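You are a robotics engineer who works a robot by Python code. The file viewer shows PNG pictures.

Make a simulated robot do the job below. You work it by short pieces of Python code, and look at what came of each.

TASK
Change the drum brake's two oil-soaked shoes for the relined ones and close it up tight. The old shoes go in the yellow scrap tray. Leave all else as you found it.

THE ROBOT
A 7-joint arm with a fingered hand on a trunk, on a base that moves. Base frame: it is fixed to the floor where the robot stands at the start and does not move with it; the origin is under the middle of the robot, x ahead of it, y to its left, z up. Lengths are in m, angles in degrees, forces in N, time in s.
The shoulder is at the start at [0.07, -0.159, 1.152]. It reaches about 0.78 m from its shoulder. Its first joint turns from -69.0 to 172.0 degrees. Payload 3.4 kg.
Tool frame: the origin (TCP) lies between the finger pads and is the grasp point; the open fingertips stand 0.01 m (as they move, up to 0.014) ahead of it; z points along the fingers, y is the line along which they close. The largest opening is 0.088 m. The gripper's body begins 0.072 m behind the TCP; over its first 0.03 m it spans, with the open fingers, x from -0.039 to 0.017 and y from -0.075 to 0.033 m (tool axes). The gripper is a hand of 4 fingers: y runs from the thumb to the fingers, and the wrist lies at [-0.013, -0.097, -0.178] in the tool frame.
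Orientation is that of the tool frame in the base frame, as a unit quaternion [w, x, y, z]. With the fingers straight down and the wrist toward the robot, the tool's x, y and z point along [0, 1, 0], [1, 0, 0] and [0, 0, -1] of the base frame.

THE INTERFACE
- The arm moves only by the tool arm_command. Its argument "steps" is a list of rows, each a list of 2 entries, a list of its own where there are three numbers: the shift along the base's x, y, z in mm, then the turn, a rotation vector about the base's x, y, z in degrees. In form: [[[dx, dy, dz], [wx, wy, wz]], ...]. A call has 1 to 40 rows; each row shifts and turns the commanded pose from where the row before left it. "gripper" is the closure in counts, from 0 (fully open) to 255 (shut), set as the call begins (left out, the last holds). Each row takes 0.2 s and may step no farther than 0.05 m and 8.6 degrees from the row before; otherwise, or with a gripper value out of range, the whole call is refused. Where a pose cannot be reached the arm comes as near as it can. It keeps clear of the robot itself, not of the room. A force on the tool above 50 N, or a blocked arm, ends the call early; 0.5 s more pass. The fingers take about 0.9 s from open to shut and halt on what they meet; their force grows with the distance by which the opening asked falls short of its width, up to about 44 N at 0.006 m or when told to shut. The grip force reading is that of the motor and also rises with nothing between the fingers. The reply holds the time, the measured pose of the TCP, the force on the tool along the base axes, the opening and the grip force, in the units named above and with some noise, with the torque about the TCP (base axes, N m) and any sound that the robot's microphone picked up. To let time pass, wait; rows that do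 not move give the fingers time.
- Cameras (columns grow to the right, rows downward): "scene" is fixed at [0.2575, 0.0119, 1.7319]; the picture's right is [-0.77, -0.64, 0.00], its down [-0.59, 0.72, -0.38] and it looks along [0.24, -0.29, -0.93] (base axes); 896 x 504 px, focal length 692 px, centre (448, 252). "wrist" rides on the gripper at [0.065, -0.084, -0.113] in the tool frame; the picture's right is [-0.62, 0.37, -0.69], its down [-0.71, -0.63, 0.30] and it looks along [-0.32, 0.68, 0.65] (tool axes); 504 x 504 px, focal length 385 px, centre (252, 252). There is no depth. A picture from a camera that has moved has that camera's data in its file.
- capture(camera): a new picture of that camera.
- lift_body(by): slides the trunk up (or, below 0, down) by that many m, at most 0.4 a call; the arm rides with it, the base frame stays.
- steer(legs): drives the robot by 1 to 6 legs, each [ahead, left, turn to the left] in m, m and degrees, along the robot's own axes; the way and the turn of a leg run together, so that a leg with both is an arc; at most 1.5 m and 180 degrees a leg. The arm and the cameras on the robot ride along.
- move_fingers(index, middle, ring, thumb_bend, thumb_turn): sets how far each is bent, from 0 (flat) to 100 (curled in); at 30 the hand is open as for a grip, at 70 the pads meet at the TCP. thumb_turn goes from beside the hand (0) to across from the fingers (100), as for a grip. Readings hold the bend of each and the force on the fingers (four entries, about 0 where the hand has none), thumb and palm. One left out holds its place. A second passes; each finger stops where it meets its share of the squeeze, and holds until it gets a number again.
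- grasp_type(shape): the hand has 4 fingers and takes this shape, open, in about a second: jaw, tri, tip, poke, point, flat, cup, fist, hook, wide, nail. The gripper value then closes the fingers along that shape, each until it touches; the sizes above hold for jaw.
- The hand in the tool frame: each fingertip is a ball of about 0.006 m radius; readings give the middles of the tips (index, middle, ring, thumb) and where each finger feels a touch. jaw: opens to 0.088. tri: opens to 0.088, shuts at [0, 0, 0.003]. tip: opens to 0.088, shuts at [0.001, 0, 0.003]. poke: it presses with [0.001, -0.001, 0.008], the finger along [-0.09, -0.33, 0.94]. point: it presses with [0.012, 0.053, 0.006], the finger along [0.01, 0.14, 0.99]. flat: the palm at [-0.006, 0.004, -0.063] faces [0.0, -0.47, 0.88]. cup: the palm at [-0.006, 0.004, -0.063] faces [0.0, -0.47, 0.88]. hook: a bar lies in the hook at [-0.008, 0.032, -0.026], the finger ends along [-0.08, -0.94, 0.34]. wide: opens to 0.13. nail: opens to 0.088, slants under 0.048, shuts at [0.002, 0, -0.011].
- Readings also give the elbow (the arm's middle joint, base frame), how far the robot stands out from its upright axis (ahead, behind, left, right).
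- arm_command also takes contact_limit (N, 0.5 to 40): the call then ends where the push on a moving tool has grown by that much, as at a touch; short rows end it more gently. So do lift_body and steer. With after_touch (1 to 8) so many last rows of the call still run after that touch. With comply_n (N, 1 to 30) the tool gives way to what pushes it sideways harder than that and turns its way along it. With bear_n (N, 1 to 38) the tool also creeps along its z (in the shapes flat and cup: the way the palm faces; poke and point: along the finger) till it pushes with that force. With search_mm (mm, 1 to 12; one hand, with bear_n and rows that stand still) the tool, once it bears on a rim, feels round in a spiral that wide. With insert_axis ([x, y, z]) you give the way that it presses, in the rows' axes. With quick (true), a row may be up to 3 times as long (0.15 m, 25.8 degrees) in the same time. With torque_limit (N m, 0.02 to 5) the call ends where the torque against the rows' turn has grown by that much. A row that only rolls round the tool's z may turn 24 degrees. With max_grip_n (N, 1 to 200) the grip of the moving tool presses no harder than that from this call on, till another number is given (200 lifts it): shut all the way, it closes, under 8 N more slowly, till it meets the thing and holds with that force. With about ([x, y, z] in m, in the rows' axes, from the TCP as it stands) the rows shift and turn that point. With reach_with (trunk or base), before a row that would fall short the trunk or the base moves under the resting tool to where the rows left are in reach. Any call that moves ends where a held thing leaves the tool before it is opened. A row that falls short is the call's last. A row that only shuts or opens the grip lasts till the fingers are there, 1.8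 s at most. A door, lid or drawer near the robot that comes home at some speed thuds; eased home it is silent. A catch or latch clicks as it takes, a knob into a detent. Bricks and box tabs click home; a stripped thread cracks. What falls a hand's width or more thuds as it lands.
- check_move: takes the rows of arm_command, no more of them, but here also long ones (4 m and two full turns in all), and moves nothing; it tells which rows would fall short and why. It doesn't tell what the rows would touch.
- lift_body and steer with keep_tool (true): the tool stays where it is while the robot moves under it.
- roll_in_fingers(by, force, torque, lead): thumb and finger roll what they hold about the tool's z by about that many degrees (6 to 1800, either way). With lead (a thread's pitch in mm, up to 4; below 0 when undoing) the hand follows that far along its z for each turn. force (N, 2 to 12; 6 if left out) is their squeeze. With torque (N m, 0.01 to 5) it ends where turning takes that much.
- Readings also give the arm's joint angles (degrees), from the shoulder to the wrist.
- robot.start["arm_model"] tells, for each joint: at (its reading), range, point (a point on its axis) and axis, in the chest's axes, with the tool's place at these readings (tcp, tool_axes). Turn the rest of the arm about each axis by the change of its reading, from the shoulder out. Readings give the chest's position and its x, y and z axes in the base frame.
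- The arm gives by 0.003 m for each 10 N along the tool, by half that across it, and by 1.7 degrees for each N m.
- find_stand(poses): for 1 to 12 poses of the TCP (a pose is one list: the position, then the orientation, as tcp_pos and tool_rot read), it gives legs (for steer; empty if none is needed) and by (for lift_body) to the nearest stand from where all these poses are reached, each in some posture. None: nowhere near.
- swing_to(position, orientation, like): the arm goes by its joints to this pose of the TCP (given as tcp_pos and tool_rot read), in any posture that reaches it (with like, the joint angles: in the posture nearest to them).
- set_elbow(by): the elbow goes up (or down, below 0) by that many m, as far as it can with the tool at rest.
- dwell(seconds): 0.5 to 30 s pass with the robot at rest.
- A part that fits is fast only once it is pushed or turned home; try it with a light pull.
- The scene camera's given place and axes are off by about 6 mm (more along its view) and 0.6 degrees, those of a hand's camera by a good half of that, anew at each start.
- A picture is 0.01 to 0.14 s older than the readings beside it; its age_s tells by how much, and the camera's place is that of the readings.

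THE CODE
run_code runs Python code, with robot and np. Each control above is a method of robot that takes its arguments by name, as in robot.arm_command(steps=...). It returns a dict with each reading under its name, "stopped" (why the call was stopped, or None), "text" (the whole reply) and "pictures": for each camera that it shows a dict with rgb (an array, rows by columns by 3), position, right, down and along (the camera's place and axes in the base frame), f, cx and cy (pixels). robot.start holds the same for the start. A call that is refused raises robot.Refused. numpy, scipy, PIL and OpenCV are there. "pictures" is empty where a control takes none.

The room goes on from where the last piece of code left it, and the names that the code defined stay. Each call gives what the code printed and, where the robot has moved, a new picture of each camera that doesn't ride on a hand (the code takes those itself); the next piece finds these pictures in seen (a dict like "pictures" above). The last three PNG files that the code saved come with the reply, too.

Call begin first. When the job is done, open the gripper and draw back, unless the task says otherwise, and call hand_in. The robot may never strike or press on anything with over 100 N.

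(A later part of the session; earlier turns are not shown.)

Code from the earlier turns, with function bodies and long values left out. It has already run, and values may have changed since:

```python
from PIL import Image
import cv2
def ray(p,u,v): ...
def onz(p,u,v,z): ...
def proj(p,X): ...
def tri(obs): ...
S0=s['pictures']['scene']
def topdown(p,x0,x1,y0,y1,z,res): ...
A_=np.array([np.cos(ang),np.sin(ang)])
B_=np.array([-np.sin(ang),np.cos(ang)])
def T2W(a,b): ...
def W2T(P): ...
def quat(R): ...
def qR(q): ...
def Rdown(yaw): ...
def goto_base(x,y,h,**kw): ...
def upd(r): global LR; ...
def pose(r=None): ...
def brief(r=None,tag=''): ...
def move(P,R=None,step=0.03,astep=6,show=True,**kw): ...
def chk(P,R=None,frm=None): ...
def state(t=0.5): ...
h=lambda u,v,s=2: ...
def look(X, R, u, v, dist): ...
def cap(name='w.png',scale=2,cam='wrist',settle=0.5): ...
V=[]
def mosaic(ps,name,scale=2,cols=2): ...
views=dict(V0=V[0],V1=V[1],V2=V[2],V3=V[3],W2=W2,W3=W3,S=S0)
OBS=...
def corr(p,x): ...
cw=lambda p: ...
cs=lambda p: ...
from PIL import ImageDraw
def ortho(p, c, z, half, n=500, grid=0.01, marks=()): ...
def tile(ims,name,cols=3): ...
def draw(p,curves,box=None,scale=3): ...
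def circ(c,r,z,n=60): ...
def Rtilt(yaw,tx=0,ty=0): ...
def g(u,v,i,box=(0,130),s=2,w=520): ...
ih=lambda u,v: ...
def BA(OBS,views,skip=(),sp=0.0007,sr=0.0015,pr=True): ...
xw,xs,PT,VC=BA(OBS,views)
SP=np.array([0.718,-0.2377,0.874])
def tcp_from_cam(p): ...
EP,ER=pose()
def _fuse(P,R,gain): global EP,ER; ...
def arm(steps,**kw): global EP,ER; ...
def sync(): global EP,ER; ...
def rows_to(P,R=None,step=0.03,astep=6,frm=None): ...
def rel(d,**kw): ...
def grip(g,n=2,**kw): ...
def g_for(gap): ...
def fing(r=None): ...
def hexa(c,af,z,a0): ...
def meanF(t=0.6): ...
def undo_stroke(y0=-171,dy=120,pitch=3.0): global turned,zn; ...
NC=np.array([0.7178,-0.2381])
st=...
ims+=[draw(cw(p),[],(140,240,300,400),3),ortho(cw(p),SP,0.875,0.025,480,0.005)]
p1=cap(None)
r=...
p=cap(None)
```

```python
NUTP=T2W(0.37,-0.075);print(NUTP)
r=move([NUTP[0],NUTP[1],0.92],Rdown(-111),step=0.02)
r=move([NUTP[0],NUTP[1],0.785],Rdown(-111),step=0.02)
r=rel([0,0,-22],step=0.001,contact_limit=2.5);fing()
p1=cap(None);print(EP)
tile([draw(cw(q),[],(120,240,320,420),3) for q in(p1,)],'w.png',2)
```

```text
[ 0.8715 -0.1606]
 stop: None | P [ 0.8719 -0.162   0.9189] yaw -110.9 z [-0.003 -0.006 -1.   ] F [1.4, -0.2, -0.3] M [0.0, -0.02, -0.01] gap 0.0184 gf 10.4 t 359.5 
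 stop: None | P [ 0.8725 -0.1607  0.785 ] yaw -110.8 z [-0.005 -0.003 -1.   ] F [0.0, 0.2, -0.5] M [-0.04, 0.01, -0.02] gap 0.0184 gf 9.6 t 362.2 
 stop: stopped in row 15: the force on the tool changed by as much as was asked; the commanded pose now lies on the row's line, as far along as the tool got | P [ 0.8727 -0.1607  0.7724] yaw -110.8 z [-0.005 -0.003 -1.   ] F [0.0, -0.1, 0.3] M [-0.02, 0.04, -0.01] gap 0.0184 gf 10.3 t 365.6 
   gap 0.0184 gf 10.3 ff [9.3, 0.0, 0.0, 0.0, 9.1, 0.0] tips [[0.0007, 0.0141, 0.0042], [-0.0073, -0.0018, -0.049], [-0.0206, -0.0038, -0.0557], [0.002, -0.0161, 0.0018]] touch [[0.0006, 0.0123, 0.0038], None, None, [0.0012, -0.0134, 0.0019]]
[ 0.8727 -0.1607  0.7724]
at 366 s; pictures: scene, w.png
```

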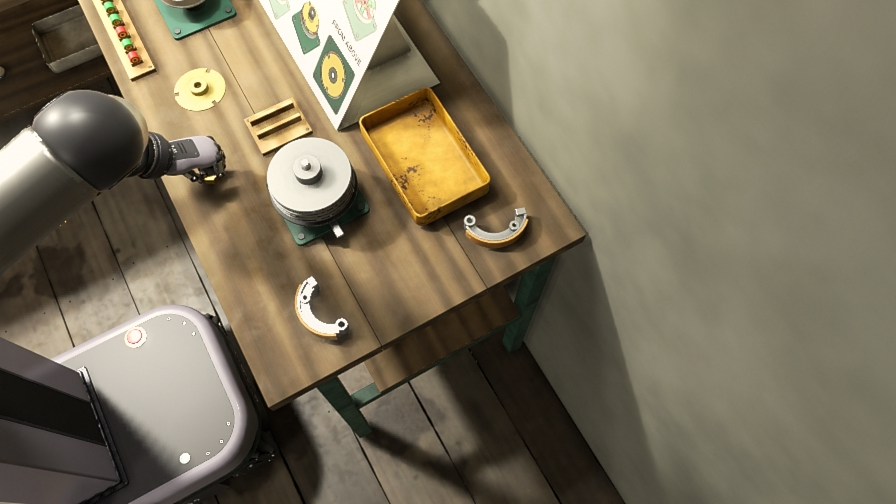

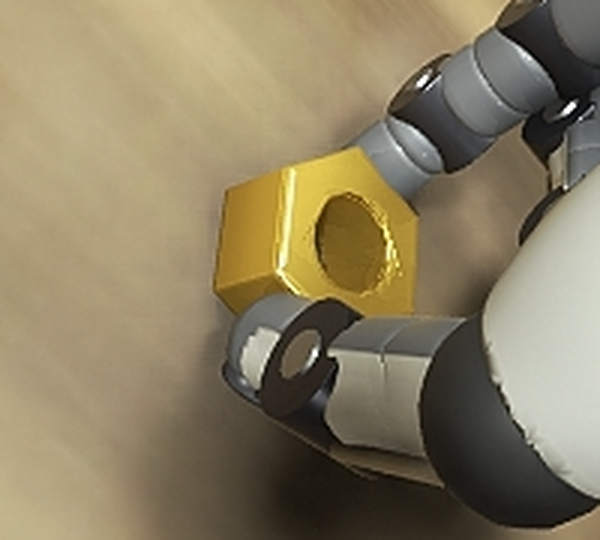

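```python
NUT_TCP=EP.copy()
r=grip(g_for(0.042))
r=rel([0,0,30],step=0.01)
pN=cap(None)
r=move([NUTP[0],NUTP[1],0.93],Rdown(-111))
r=upd(robot.grasp_type(shape='tri'))
r=grip(g_for(0.060),max_grip_n=200)
r=move([NC[0],NC[1],0.93],Rdown(-111))
r=move([NC[0],NC[1],0.885],Rdown(-111),step=0.015)
p1=cap(None)
r=move([NC[0],NC[1],0.8555],Rdown(-111),step=0.004,contact_limit=3);fing()
p2=cap(None)
tile([draw(cw(q),[],(80,180,380,480),2) for q in(pN,p1,p2)],'w.png',3)
```

```text
stop: None | P [ 0.8711 -0.1606  0.8027] yaw -110.8 z [-0.003 -0.004 -1.   ] F [1.1, 0.2, 0.1] M [0.0, 0.02, 0.0] gap 0.0411 gf 0.0 t 369.5 
 stop: None | P [ 0.8713 -0.159   0.9298] yaw -111.3 z [ 0.004 -0.003 -1.   ] F [0.2, -0.1, -0.3] M [0.02, 0.01, -0.04] gap 0.0411 gf 0.1 t 371.5 
 stop: None | P [ 0.7165 -0.24    0.9308] yaw -111.3 z [ 0.004 -0.001 -1.   ] F [-1.3, -0.1, 0.0] M [-0.06, 0.03, 0.03] gap 0.0601 gf 0.1 t 376.2 
 stop: None | P [ 0.7184 -0.2372  0.884 ] yaw -110.7 z [ 0.005  0.003 -1.   ] F [0.1, 0.1, 1.5] M [0.0, -0.01, 0.03] gap 0.0601 gf 0.1 t 377.5 
 stop: None | P [ 0.7177 -0.2382  0.855 ] yaw -110.8 z [-0.005  0.005 -1.   ] F [-1.3, 0.6, 0.2] M [0.0, 0.02, 0.0] gap 0.0601 gf 0.0 t 380.1 
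   gap 0.0601 gf 0.0 ff [0.0, 0.1, 0.0, 0.1, 0.0, 0.0] tips [[0.0072, 0.0361, 0.0037], [-0.009, 0.0354, 0.003], [-0.0209, -0.0065, -0.0458], [-0.0002, -0.0373, 0.0018]] touch None
at 381 s; pictures: scene, w.png
```

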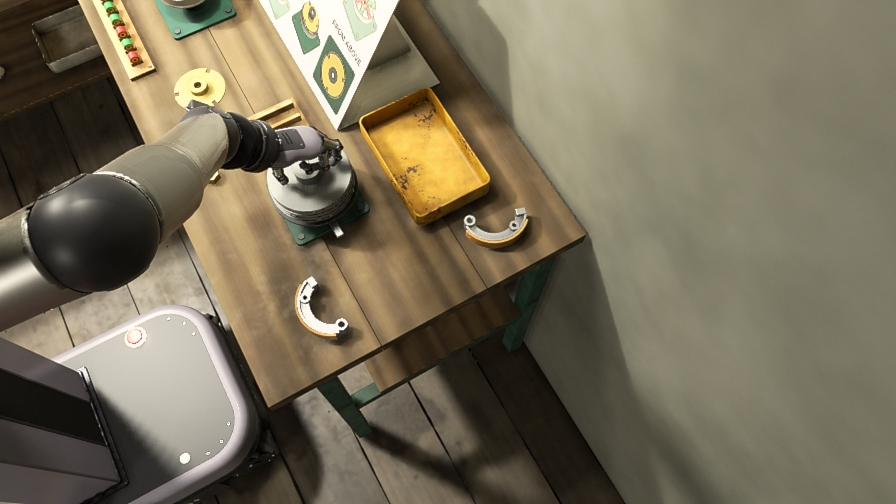

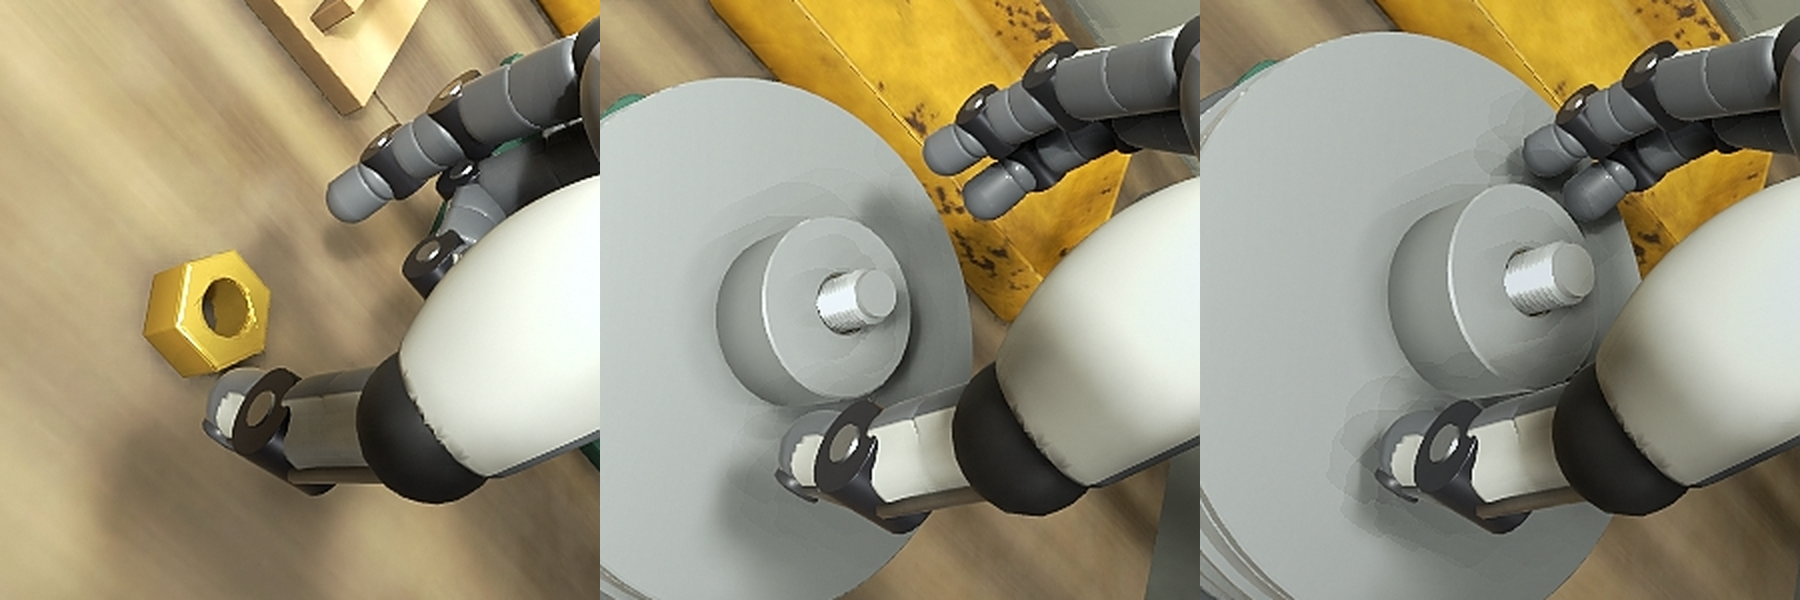

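```python
r=rel([0,0,-1])
f0=meanF(1)
r=grip(255,max_grip_n=25);print(meanF()-f0);fing()
DRUM_TCP0=EP.copy();pD0=cap(None)
r=rel([0,0,6],step=0.001,contact_limit=15);print(meanF()-f0);fing()
p2=cap(None)
tile([draw(cw(q),[],(0,130,380,510),2) for q in(pD0,p2)],'w.png',3)
```

```text
stop: None | P [ 0.7191 -0.2394  0.8549] yaw -110.8 z [-0.005  0.005 -1.   ] F [0.0, 0.7, 0.1] M [-0.02, 0.02, 0.0] gap 0.0601 gf 0.1 t 381.1 
[0.44 0.61 0.  ]
   gap 0.0302 gf 17.4 ff [7.3, 7.8, 0.0, 0.1, 16.5, 0.0] tips [[0.0083, 0.021, 0.0025], [-0.0082, 0.0217, 0.0024], [-0.0205, -0.0045, -0.0554], [-0.0002, -0.0234, 0.0028]] touch [[0.0057, 0.0183, 0.0023], [-0.0074, 0.0184, 0.003], None, [-0.0002, -0.0199, 0.0027]]
 stop: None | P [ 0.7193 -0.2383  0.8592] yaw -110.8 z [-0.005  0.005 -1.   ] F [0.4, -0.9, -3.7] M [0.0, -0.01, 0.05] gap 0.0277 gf 25.0 t 387.4 
[ 0.85  0.57 -3.81]
   gap 0.0277 gf 25.5 ff [11.7, 12.5, 0.0, 0.0, 23.4, 0.0] tips [[0.0067, 0.0213, 0.0035], [-0.0071, 0.0207, 0.0041], [-0.0214, -0.0023, -0.0549], [-0.0007, -0.0231, 0.0026]] touch [[0.0056, 0.018, 0.0025], [-0.0062, 0.0191, 0.0035], None, [-0.0011, -0.0193, 0.0029]]
at 389 s; pictures: scene, w.png
```

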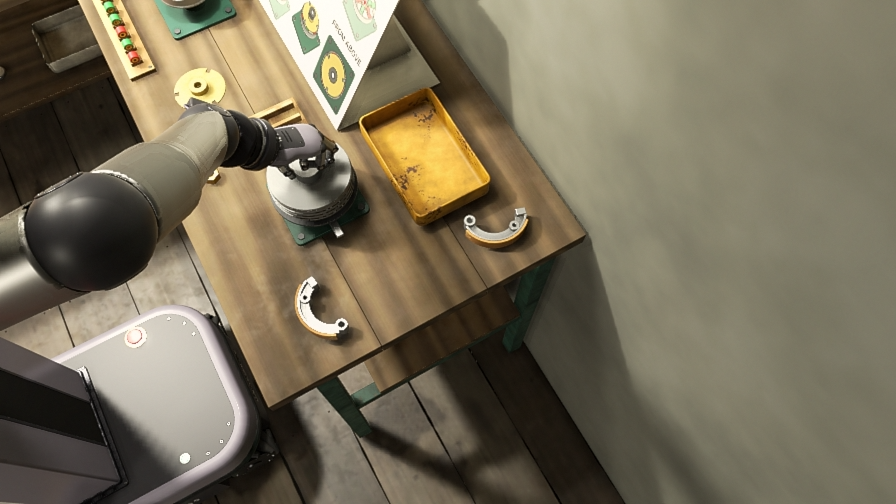

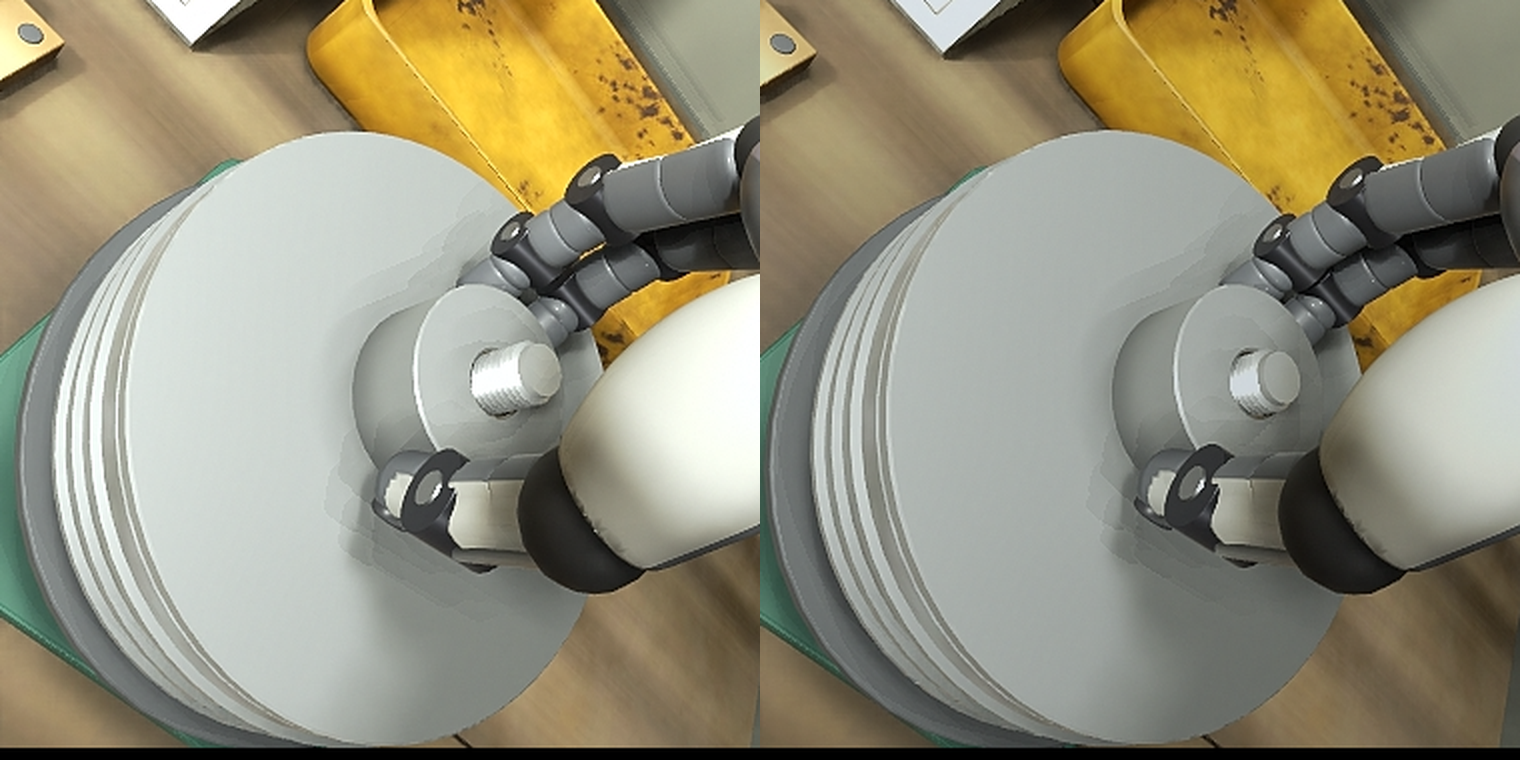

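```python
r=rel([0,0,35],step=0.002,contact_limit=5);print(meanF()-f0)
p1=cap(None)
if not r['stopped']:
    r=rel([0,0,65],step=0.003,contact_limit=5);print(meanF()-f0);fing()
p2=cap(None)
tile([draw(cw(q),[],(0,130,380,510),2) for q in(p1,p2)],'w.png',3)
```

```text
stop: None | P [ 0.7197 -0.2379  0.8956] yaw -110.8 z [-0.005  0.005 -1.   ] F [-0.9, -0.2, -3.6] M [0.01, -0.03, -0.01] gap 0.0262 gf 24.7 t 393.2 
[ 0.12  0.38 -3.24]
 stop: None | P [ 0.7184 -0.2379  0.9609] yaw -110.8 z [-0.005  0.005 -1.   ] F [-0.6, -0.6, -3.9] M [-0.01, 0.03, 0.01] gap 0.0263 gf 24.9 t 399.1 
[ 0.1   0.29 -3.28]
   gap 0.0263 gf 25.3 ff [11.9, 12.6, 0.1, 0.0, 23.9, 0.1] tips [[0.0067, 0.0213, 0.0035], [-0.0097, 0.0214, 0.0044], [-0.0214, -0.0023, -0.0549], [-0.001, -0.0229, 0.002]] touch [[0.0046, 0.0177, 0.0028], [-0.0079, 0.0197, 0.0038], None, [-0.0013, -0.0203, 0.0029]]
at 400 s; pictures: scene, w.png
```

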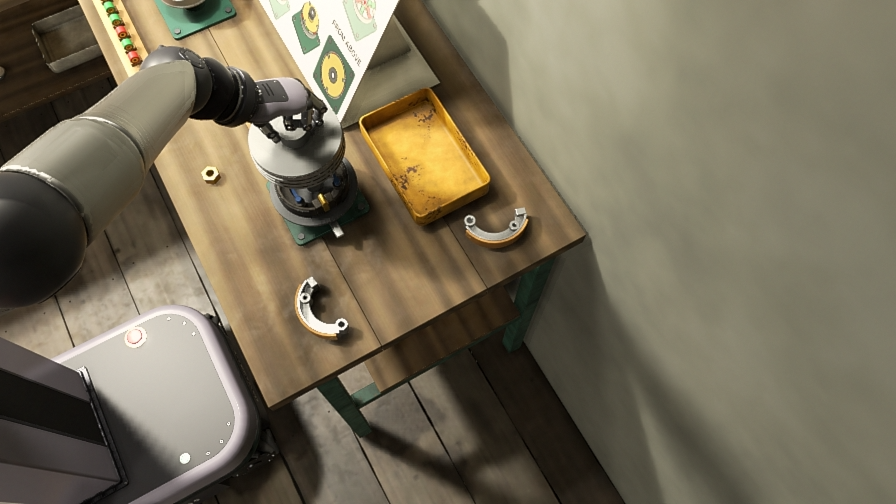

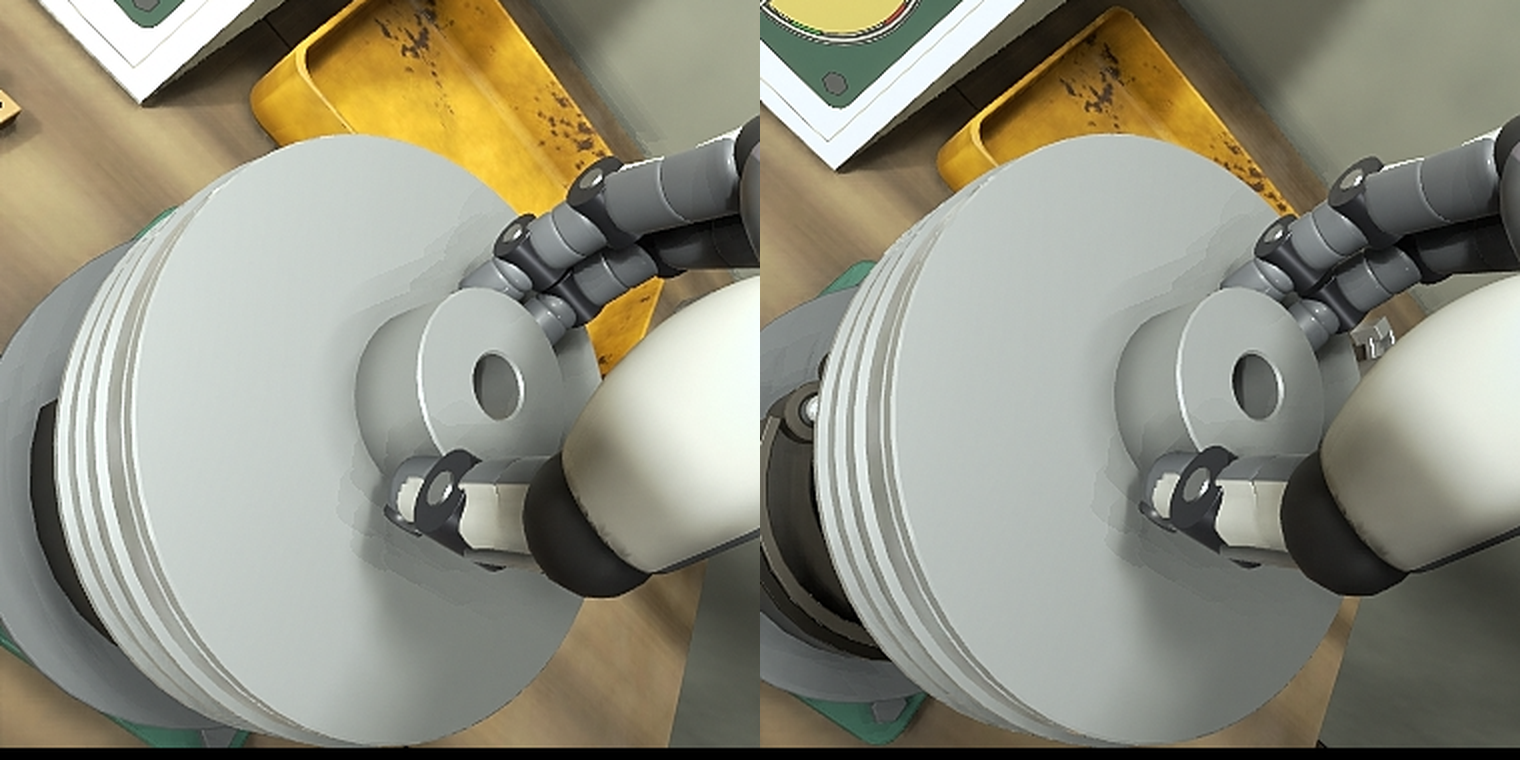

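```python
print(W2T(onz(cs(S0),418,224,0.76)),W2T(onz(cs(S0),270,405,0.76)),W2T(onz(cs(S0),585,234,0.76)),W2T(PT['Beye']),W2T(PT['Aeye']))
DRP=T2W(0.076,-0.245);print(DRP)
r=move([DRP[0],DRP[1],0.96],None,step=0.015)
r=move([DRP[0],DRP[1],0.85],None,step=0.012,contact_limit=6)
```

```text
[ 0.137  -0.3173] [-0.0029 -0.0052] [-0.0046 -0.5324] [ 0.0964 -0.3844] [ 0.0462 -0.1424]
[ 0.5362 -0.214 ]
 stop: None | P [ 0.5362 -0.2149  0.9605] yaw -110.9 z [-0.004  0.003 -1.   ] F [-0.7, 0.1, -3.3] M [0.0, -0.01, -0.04] gap 0.0262 gf 24.9 t 403.4 
 stop: None | P [ 0.5362 -0.2136  0.8506] yaw -110.8 z [-0.005  0.005 -1.   ] F [-1.0, 0.0, -3.0] M [0.0, -0.02, -0.02] gap 0.0262 gf 24.8 t 408.3
at 408 s; pictures: scene
```

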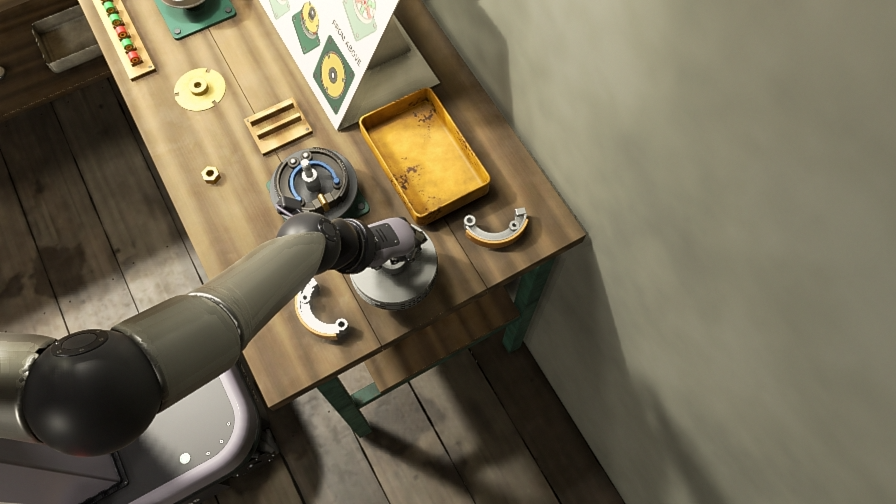

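```python
r=rel([0,0,-60],step=0.0015,contact_limit=4)
print(meanF()-f0)
DRUM_PARK=EP.copy()
pDpark=cap(None)
if r['stopped']:
    r=grip(g_for(0.060));fing()
    r=rel([0,0,40],step=0.008)
    pD2=cap(None)
    r=move([DRP[0],DRP[1],0.95],Rdown(-111))
    r=upd(robot.grasp_type(shape='tip'))
    BC=np.array([0.718,-0.238,0.82])
    VB=[]
    for R,dist in ((Rdown(-150),0.27),(Rdown(-100),0.27),(Rdown(-45),0.27),(Rtilt(-100,30,8),0.24)):
        P=look(BC,R,130,250,dist)
        r=move(P,R)
        VB.append(cap(None))
    tile([draw(p,[],(0,120,260,380),3) for p in VB],'a.png',2)
```

```text
stop: stopped in row 29: the force on the tool changed by as much as was asked; the commanded pose now lies on the row's line, as far along as the tool got | P [ 0.5365 -0.2126  0.8116] yaw -110.8 z [-0.006  0.003 -1.   ] F [0.4, -0.8, -1.6] M [-0.04, 0.0, 0.01] gap 0.0262 gf 25.2 t 414.6 
[ 0.32  0.   -1.75]
   gap 0.062 gf 0.1 ff [0.0, 0.1, 0.0, 0.0, 0.1, 0.1] tips [[0.0066, 0.0363, 0.0041], [-0.0068, 0.0361, 0.0026], [-0.0211, -0.0067, -0.047], [0.0001, -0.0369, 0.0034]] touch None
 stop: None | P [ 0.5361 -0.2125  0.8515] yaw -110.8 z [-0.005  0.005 -1.   ] F [-0.1, -0.5, 0.5] M [-0.03, 0.01, -0.02] gap 0.062 gf 0.1 t 419.2 
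 stop: None | P [ 0.5368 -0.2147  0.9495] yaw -110.9 z [ 0.004 -0.003 -1.   ] F [-0.1, 0.2, 0.3] M [-0.01, 0.01, 0.03] gap 0.062 gf 0.1 t 421.1 
 stop: None | P [ 0.7546 -0.1776  0.9329] yaw -150.3 z [ 0.001 -0.003 -1.   ] F [0.6, -0.6, -0.3] M [-0.02, -0.04, 0.01] gap 0.0865 gf 0.0 t 424.4 
 stop: None | P [ 0.6963 -0.1713  0.9307] yaw -100.1 z [ 0.004 -0.002 -1.   ] F [-0.4, 0.8, -0.8] M [-0.02, 0.01, -0.02] gap 0.0865 gf 0.0 t 427.4 
 stop: None | P [ 0.6501 -0.2183  0.9292] yaw -44.9 z [ 0.004  0.002 -1.   ] F [0.2, -0.2, 0.0] M [0.0, -0.02, -0.02] gap 0.0865 gf 0.1 t 430.3 
 stop: None | P [ 0.668 -0.231  0.913] yaw -97.6 z [ 0.217  0.468 -0.856] F [0.2, 0.3, -0.4] M [0.01, -0.01, 0.02] gap 0.0865 gf 0.1 t 433.5
at 434 s; pictures: scene, a.png
```

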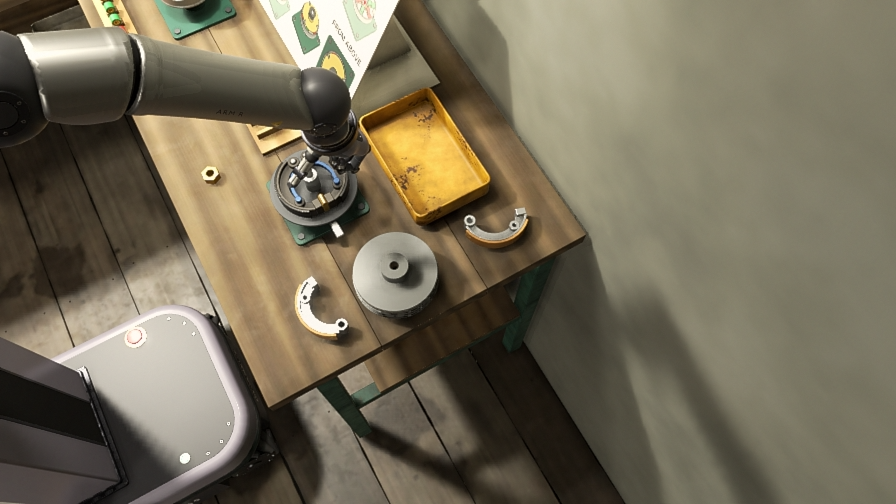

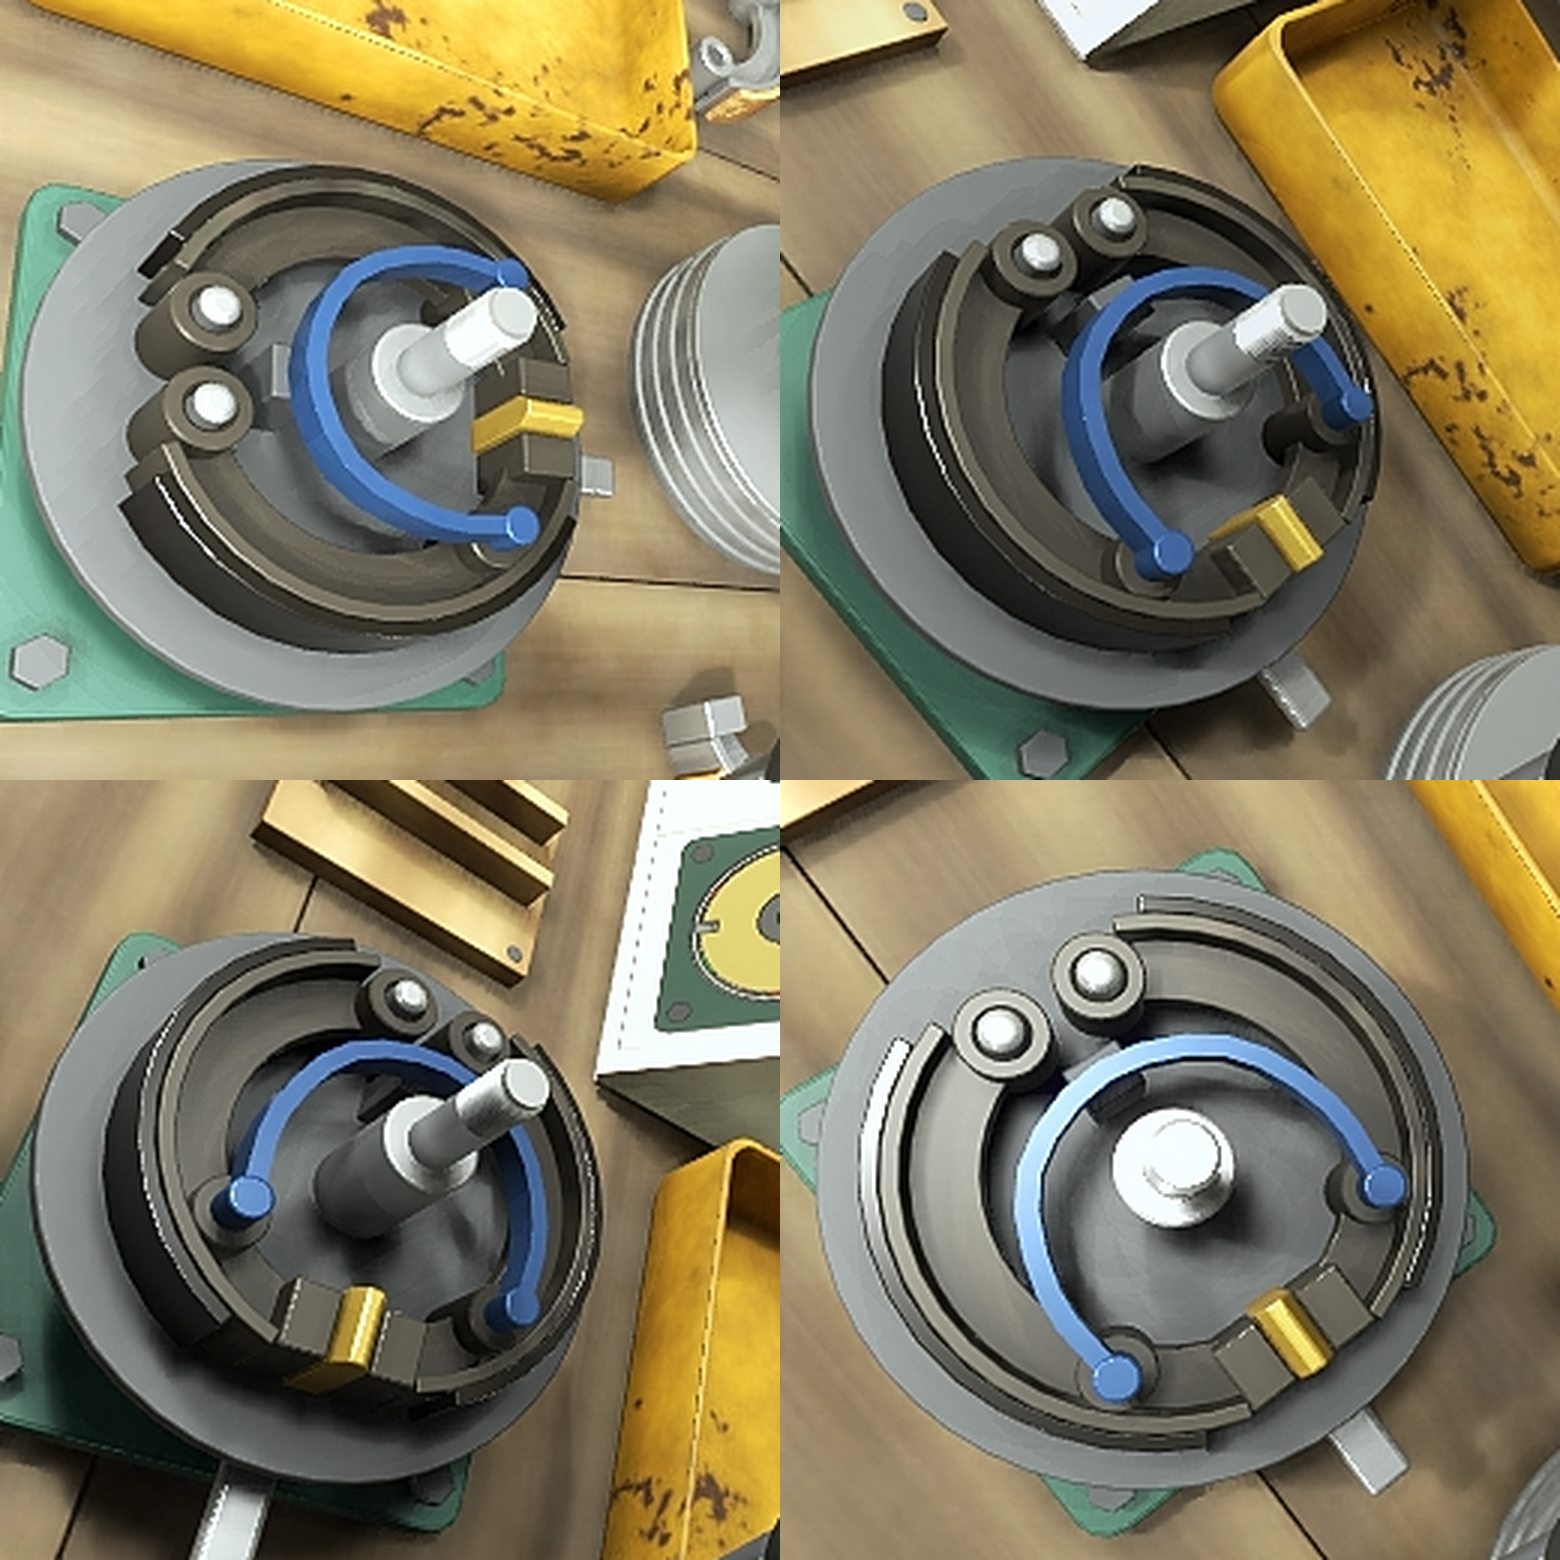

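```python
def gb(u,v): 
    i=(u>=780)+2*(v>=780);u%=780;v%=780
    return 'B%d'%i,ih((u+.5)/3-.5,(v+.5)/3-.5+120)
for i in range(4): views['B%d'%i]=VB[i]
new=dict(
 spindle=[(512,313),(1303,311),(524,1085),(1187,1153)],
 pinF=[(216,403),(1042,252),(409,996),(999,1030)],
 pinR=[(221,304),(1116,215),(485,1039),(1099,971)],
 pegF=[(521,524),(1171,552),(252,1195),(1117,1378)],
 pegR=[(512,274),(1355,404),(520,1305),(1384,1186)],
 b1=[(39,661)],b2=[(1042,752)],r2=[(916,12),(513,953)],Beye=[(714,53)])
for n,l in new.items():
    for u,v in l:
        k,uv=gb(u,v);OBS.setdefault(n,{})[k]=uv
xw,xs,PT,VC=BA(OBS,views)
for n in ('spindle','pinF','pinR','pegF','pegR'): print(n,PT[n],W2T(PT[n])-W2T(PT['spindle']))
```

```text
spindle [ 0.7176 -0.2384  0.8701] 0.7
b1 [ 0.7836 -0.2091  0.7677] 0.5
b2 [ 0.6886 -0.1722  0.7691] 0.7
b3 [ 0.6489 -0.2648  0.7755] 0.1
Aeye [ 0.5455 -0.1073  0.7793] 0.8
Aboss [ 0.6127 -0.1037  0.7792] 0.6
Beye [ 0.5052 -0.3511  0.779 ] 0.1
Bboss [ 0.4487 -0.3881  0.7791] 0.8
r1 [ 0.8969 -0.2675  0.7677] 0.6
r2 [ 0.8119 -0.3156  0.768 ] 0.6
disc [ 1.0089 -0.263   0.7705] 0.4
cardc [ 0.8198 -0.3963  0.8177] 0.3
cardtop [ 0.7222 -0.4863  1.0221] 0.3
lin_end [ 0.5403 -0.0898  0.78  ] 0.7
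lin_st [ 0.6332 -0.1137  0.7792] 0.4
pinF [ 0.7575 -0.2423  0.8255] 0.3
pinR [ 0.75   -0.2619  0.8251] 0.3
pegF [ 0.705  -0.2004  0.8317] 0.5
pegR [ 0.6829 -0.2572  0.8318] 0.5
[-0.001   0.0012  0.0003  0.003  -0.0014 -0.0008] [-0.0064  0.0034 -0.0002  0.0021  0.0127  0.0027] 0.2721939099930898
sd [0.0009 0.0006 0.0011 0.0018 0.0018 0.0019]
V0 [-0.7  0.  -0.2  0.9 -0.2 -1. ]
V1 [ 0.3  1.1  0.2 -0.8 -0.6  2.4]
V2 [-0.1  0.9  1.  -0.1 -0.6 -0.1]
V3 [ 0.2  0.2 -0.1 -0.2  1.   0.7]
W2 [-0.4  0.  -0.3  1.2 -0.  -1.4]
W3 [-0.4 -0.2  1.   0.  -0.   0.8]
A0 [ 0.7  0.2 -0.1 -0.9  0.7  0.7]
A1 [ 0.1 -0.3 -0.1  0.2  0.1 -0.3]
A2 [ 0.2 -0.4  0.4  0.6  0.2 -0.5]
B0 [ 0.9 -0.6 -0.3  0.2  0.4 -0.5]
B1 [-0.3 -0.9 -1.  -0.2 -1.3 -1.1]
B2 [ 0.1 -0.4 -0.5 -0.7  0.2  0.3]
B3 [-0.7  0.2 -0.1 -0.1 -0.1 -0. ]
spindle [ 0.7176 -0.2384  0.8701] [0. 0.]
pinF [ 0.7575 -0.2423  0.8255] [0.0386 0.0106]
pinR [ 0.75   -0.2619  0.8251] [ 0.0386 -0.0103]
pegF [ 0.705  -0.2004  0.8317] [-0.0254  0.031 ]
pegR [ 0.6829 -0.2572  0.8318] [-0.0257 -0.03  ]
at 434 s; pictures: none, as the robot has not moved
```

```python
O=np.array([0.7177,-0.2383])
def BW(u,v,z=None):
    q=O+u*A_+v*B_
    return q if z is None else np.array([q[0],q[1],z])
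def WB(P): d=np.array(P)[:2]-O; return np.array([d@A_,d@B_])
def orthoB(p,c,z,half,n=600,grid=0.01,curves=(),gamma=1.0):
    # brake frame: u up, v left; c in brake frame
    res=2*half/n
    t=(np.arange(n)+.5)*res
    U,Vv=np.meshgrid(c[0]+half-t,c[1]+half-t,indexing='ij')
    P=np.concatenate([O+U[...,None]*A_+Vv[...,None]*B_,np.full((n,n,1),z)],-1)
    uv=proj(p,P).astype(np.float32)
    a=cv2.remap(p['rgb'],uv[...,0],uv[...,1],cv2.INTER_CUBIC)
    if gamma!=1: a=(255*(a/255.)**gamma).astype(np.uint8)
    im=Image.fromarray(a);d=ImageDraw.Draw(im,'RGBA')
    if grid:
        k=int(half/grid)
        for i in range(-k,k+1):
            t=n/2+i*grid/res;col=(255,0,0,130) if i==0 else (0,200,0,70)
            d.line([(t,0),(t,n)],fill=col);d.line([(0,t),(n,t)],fill=col)
    for cv in curves:
        cv=np.atleast_2d(cv);pts=[((c[1]+half-q[1])/res,(c[0]+half-q[0])/res) for q in cv]
        if len(pts)==1: d.ellipse([pts[0][0]-2,pts[0][1]-2,pts[0][0]+2,pts[0][1]+2],outline=(255,0,255,255))
        else: d.line(pts,fill=(255,0,255,255))
    return im
tile([orthoB(VC['B%d'%i],[0,0],0.830,0.06,720,gamma=0.7) for i in range(4)],'a.png',2)
tile([orthoB(VC['B%d'%i],[0,0],0.822,0.06,720,gamma=0.7) for i in range(4)],'b.png',2)
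```

```text
at 434 s; pictures: a.png, b.png
```

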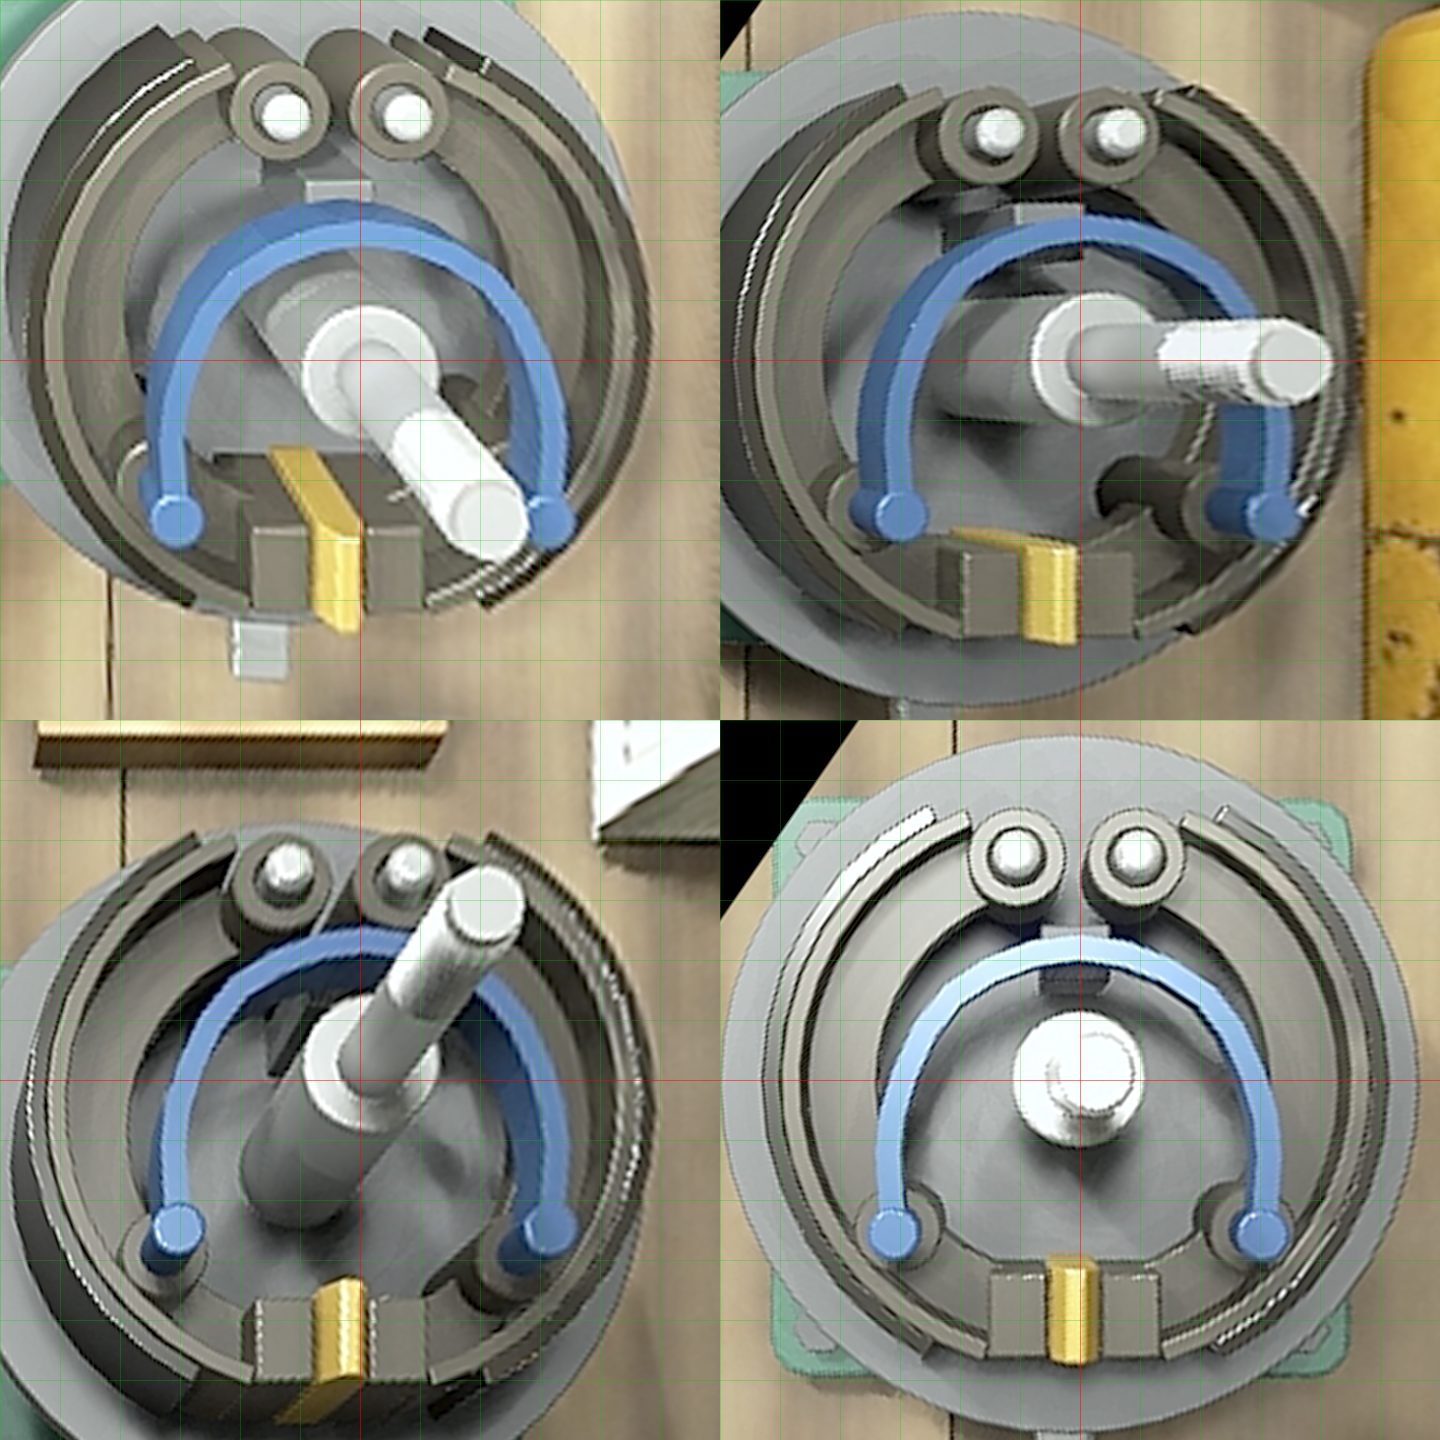

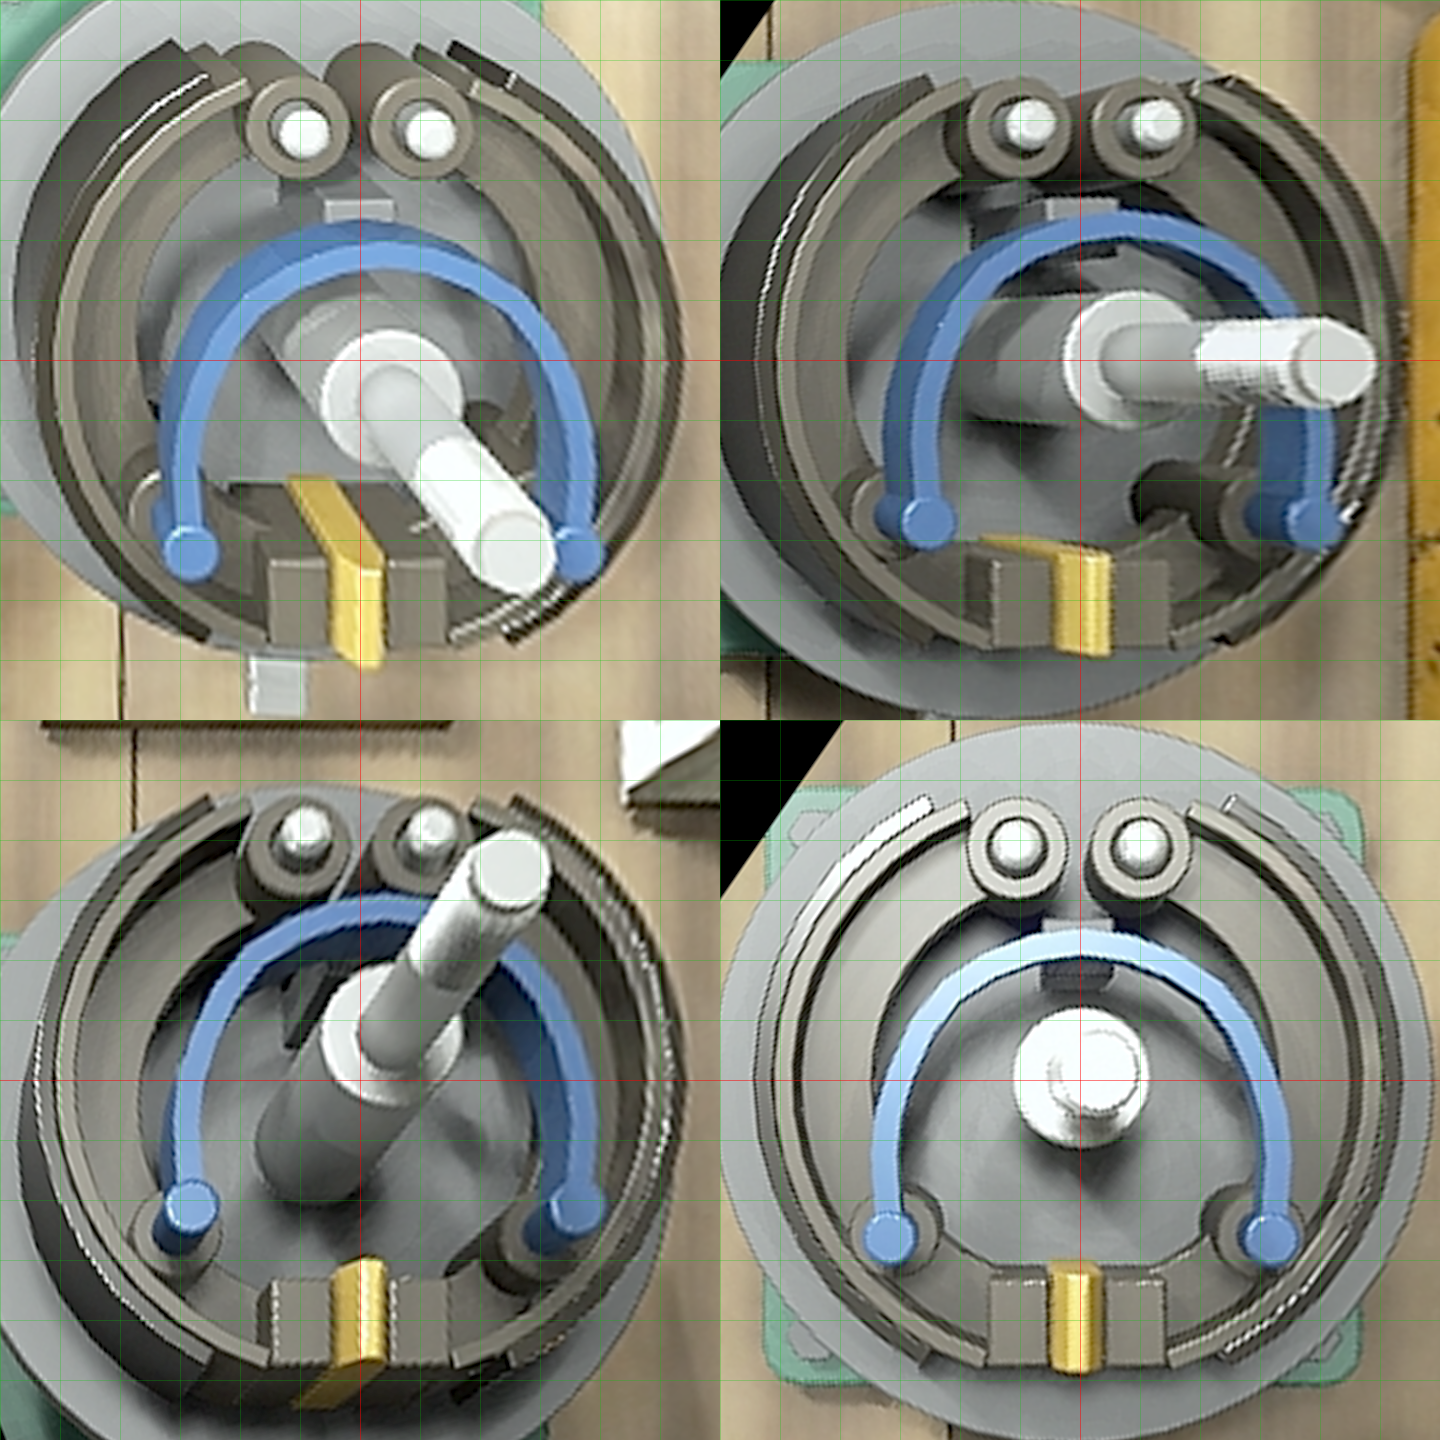

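```python
r=move([0.74,-0.17,0.95],Rdown(-111))
RK=BW(0.155,0.0,0.775)
VR=[]
for R,dist in ((Rdown(-125),0.26),(Rdown(-80),0.26)):
    P=look(RK,R,190,290,dist);print(W2T(P),P)
    r=move(P,R);VR.append(cap(None))
tile([draw(p,[],(70,170,310,410),3) for p in VR],'a.png',2)
tile([orthoB(cw(p),[0.155,0],0.78,0.06,480) for p in VR+[V[2]]],'b.png',3)
```

```text
stop: None | P [ 0.7395 -0.1707  0.9498] yaw -111.0 z [-0.002  0.002 -1.   ] F [-0.3, 0.0, 0.2] M [0.01, 0.0, 0.02] gap 0.0865 gf 0.1 t 438.0 
[ 0.433  -0.1471] [ 0.9045 -0.2505  0.8655]
 stop: None | P [ 0.9041 -0.2524  0.8651] yaw -125.3 z [ 0.004 -0.001 -1.   ] F [0.1, -0.7, 0.0] M [-0.01, -0.01, 0.04] gap 0.0865 gf 0.1 t 440.5 
[ 0.3868 -0.1466] [ 0.8616 -0.2334  0.8655]
 stop: None | P [ 0.8617 -0.2314  0.8661] yaw -80.1 z [ 0.002  0.    -1.   ] F [0.0, 0.5, 0.4] M [0.0, -0.01, -0.02] gap 0.0865 gf 0.0 t 443.1
at 444 s; pictures: scene, a.png, b.png
```

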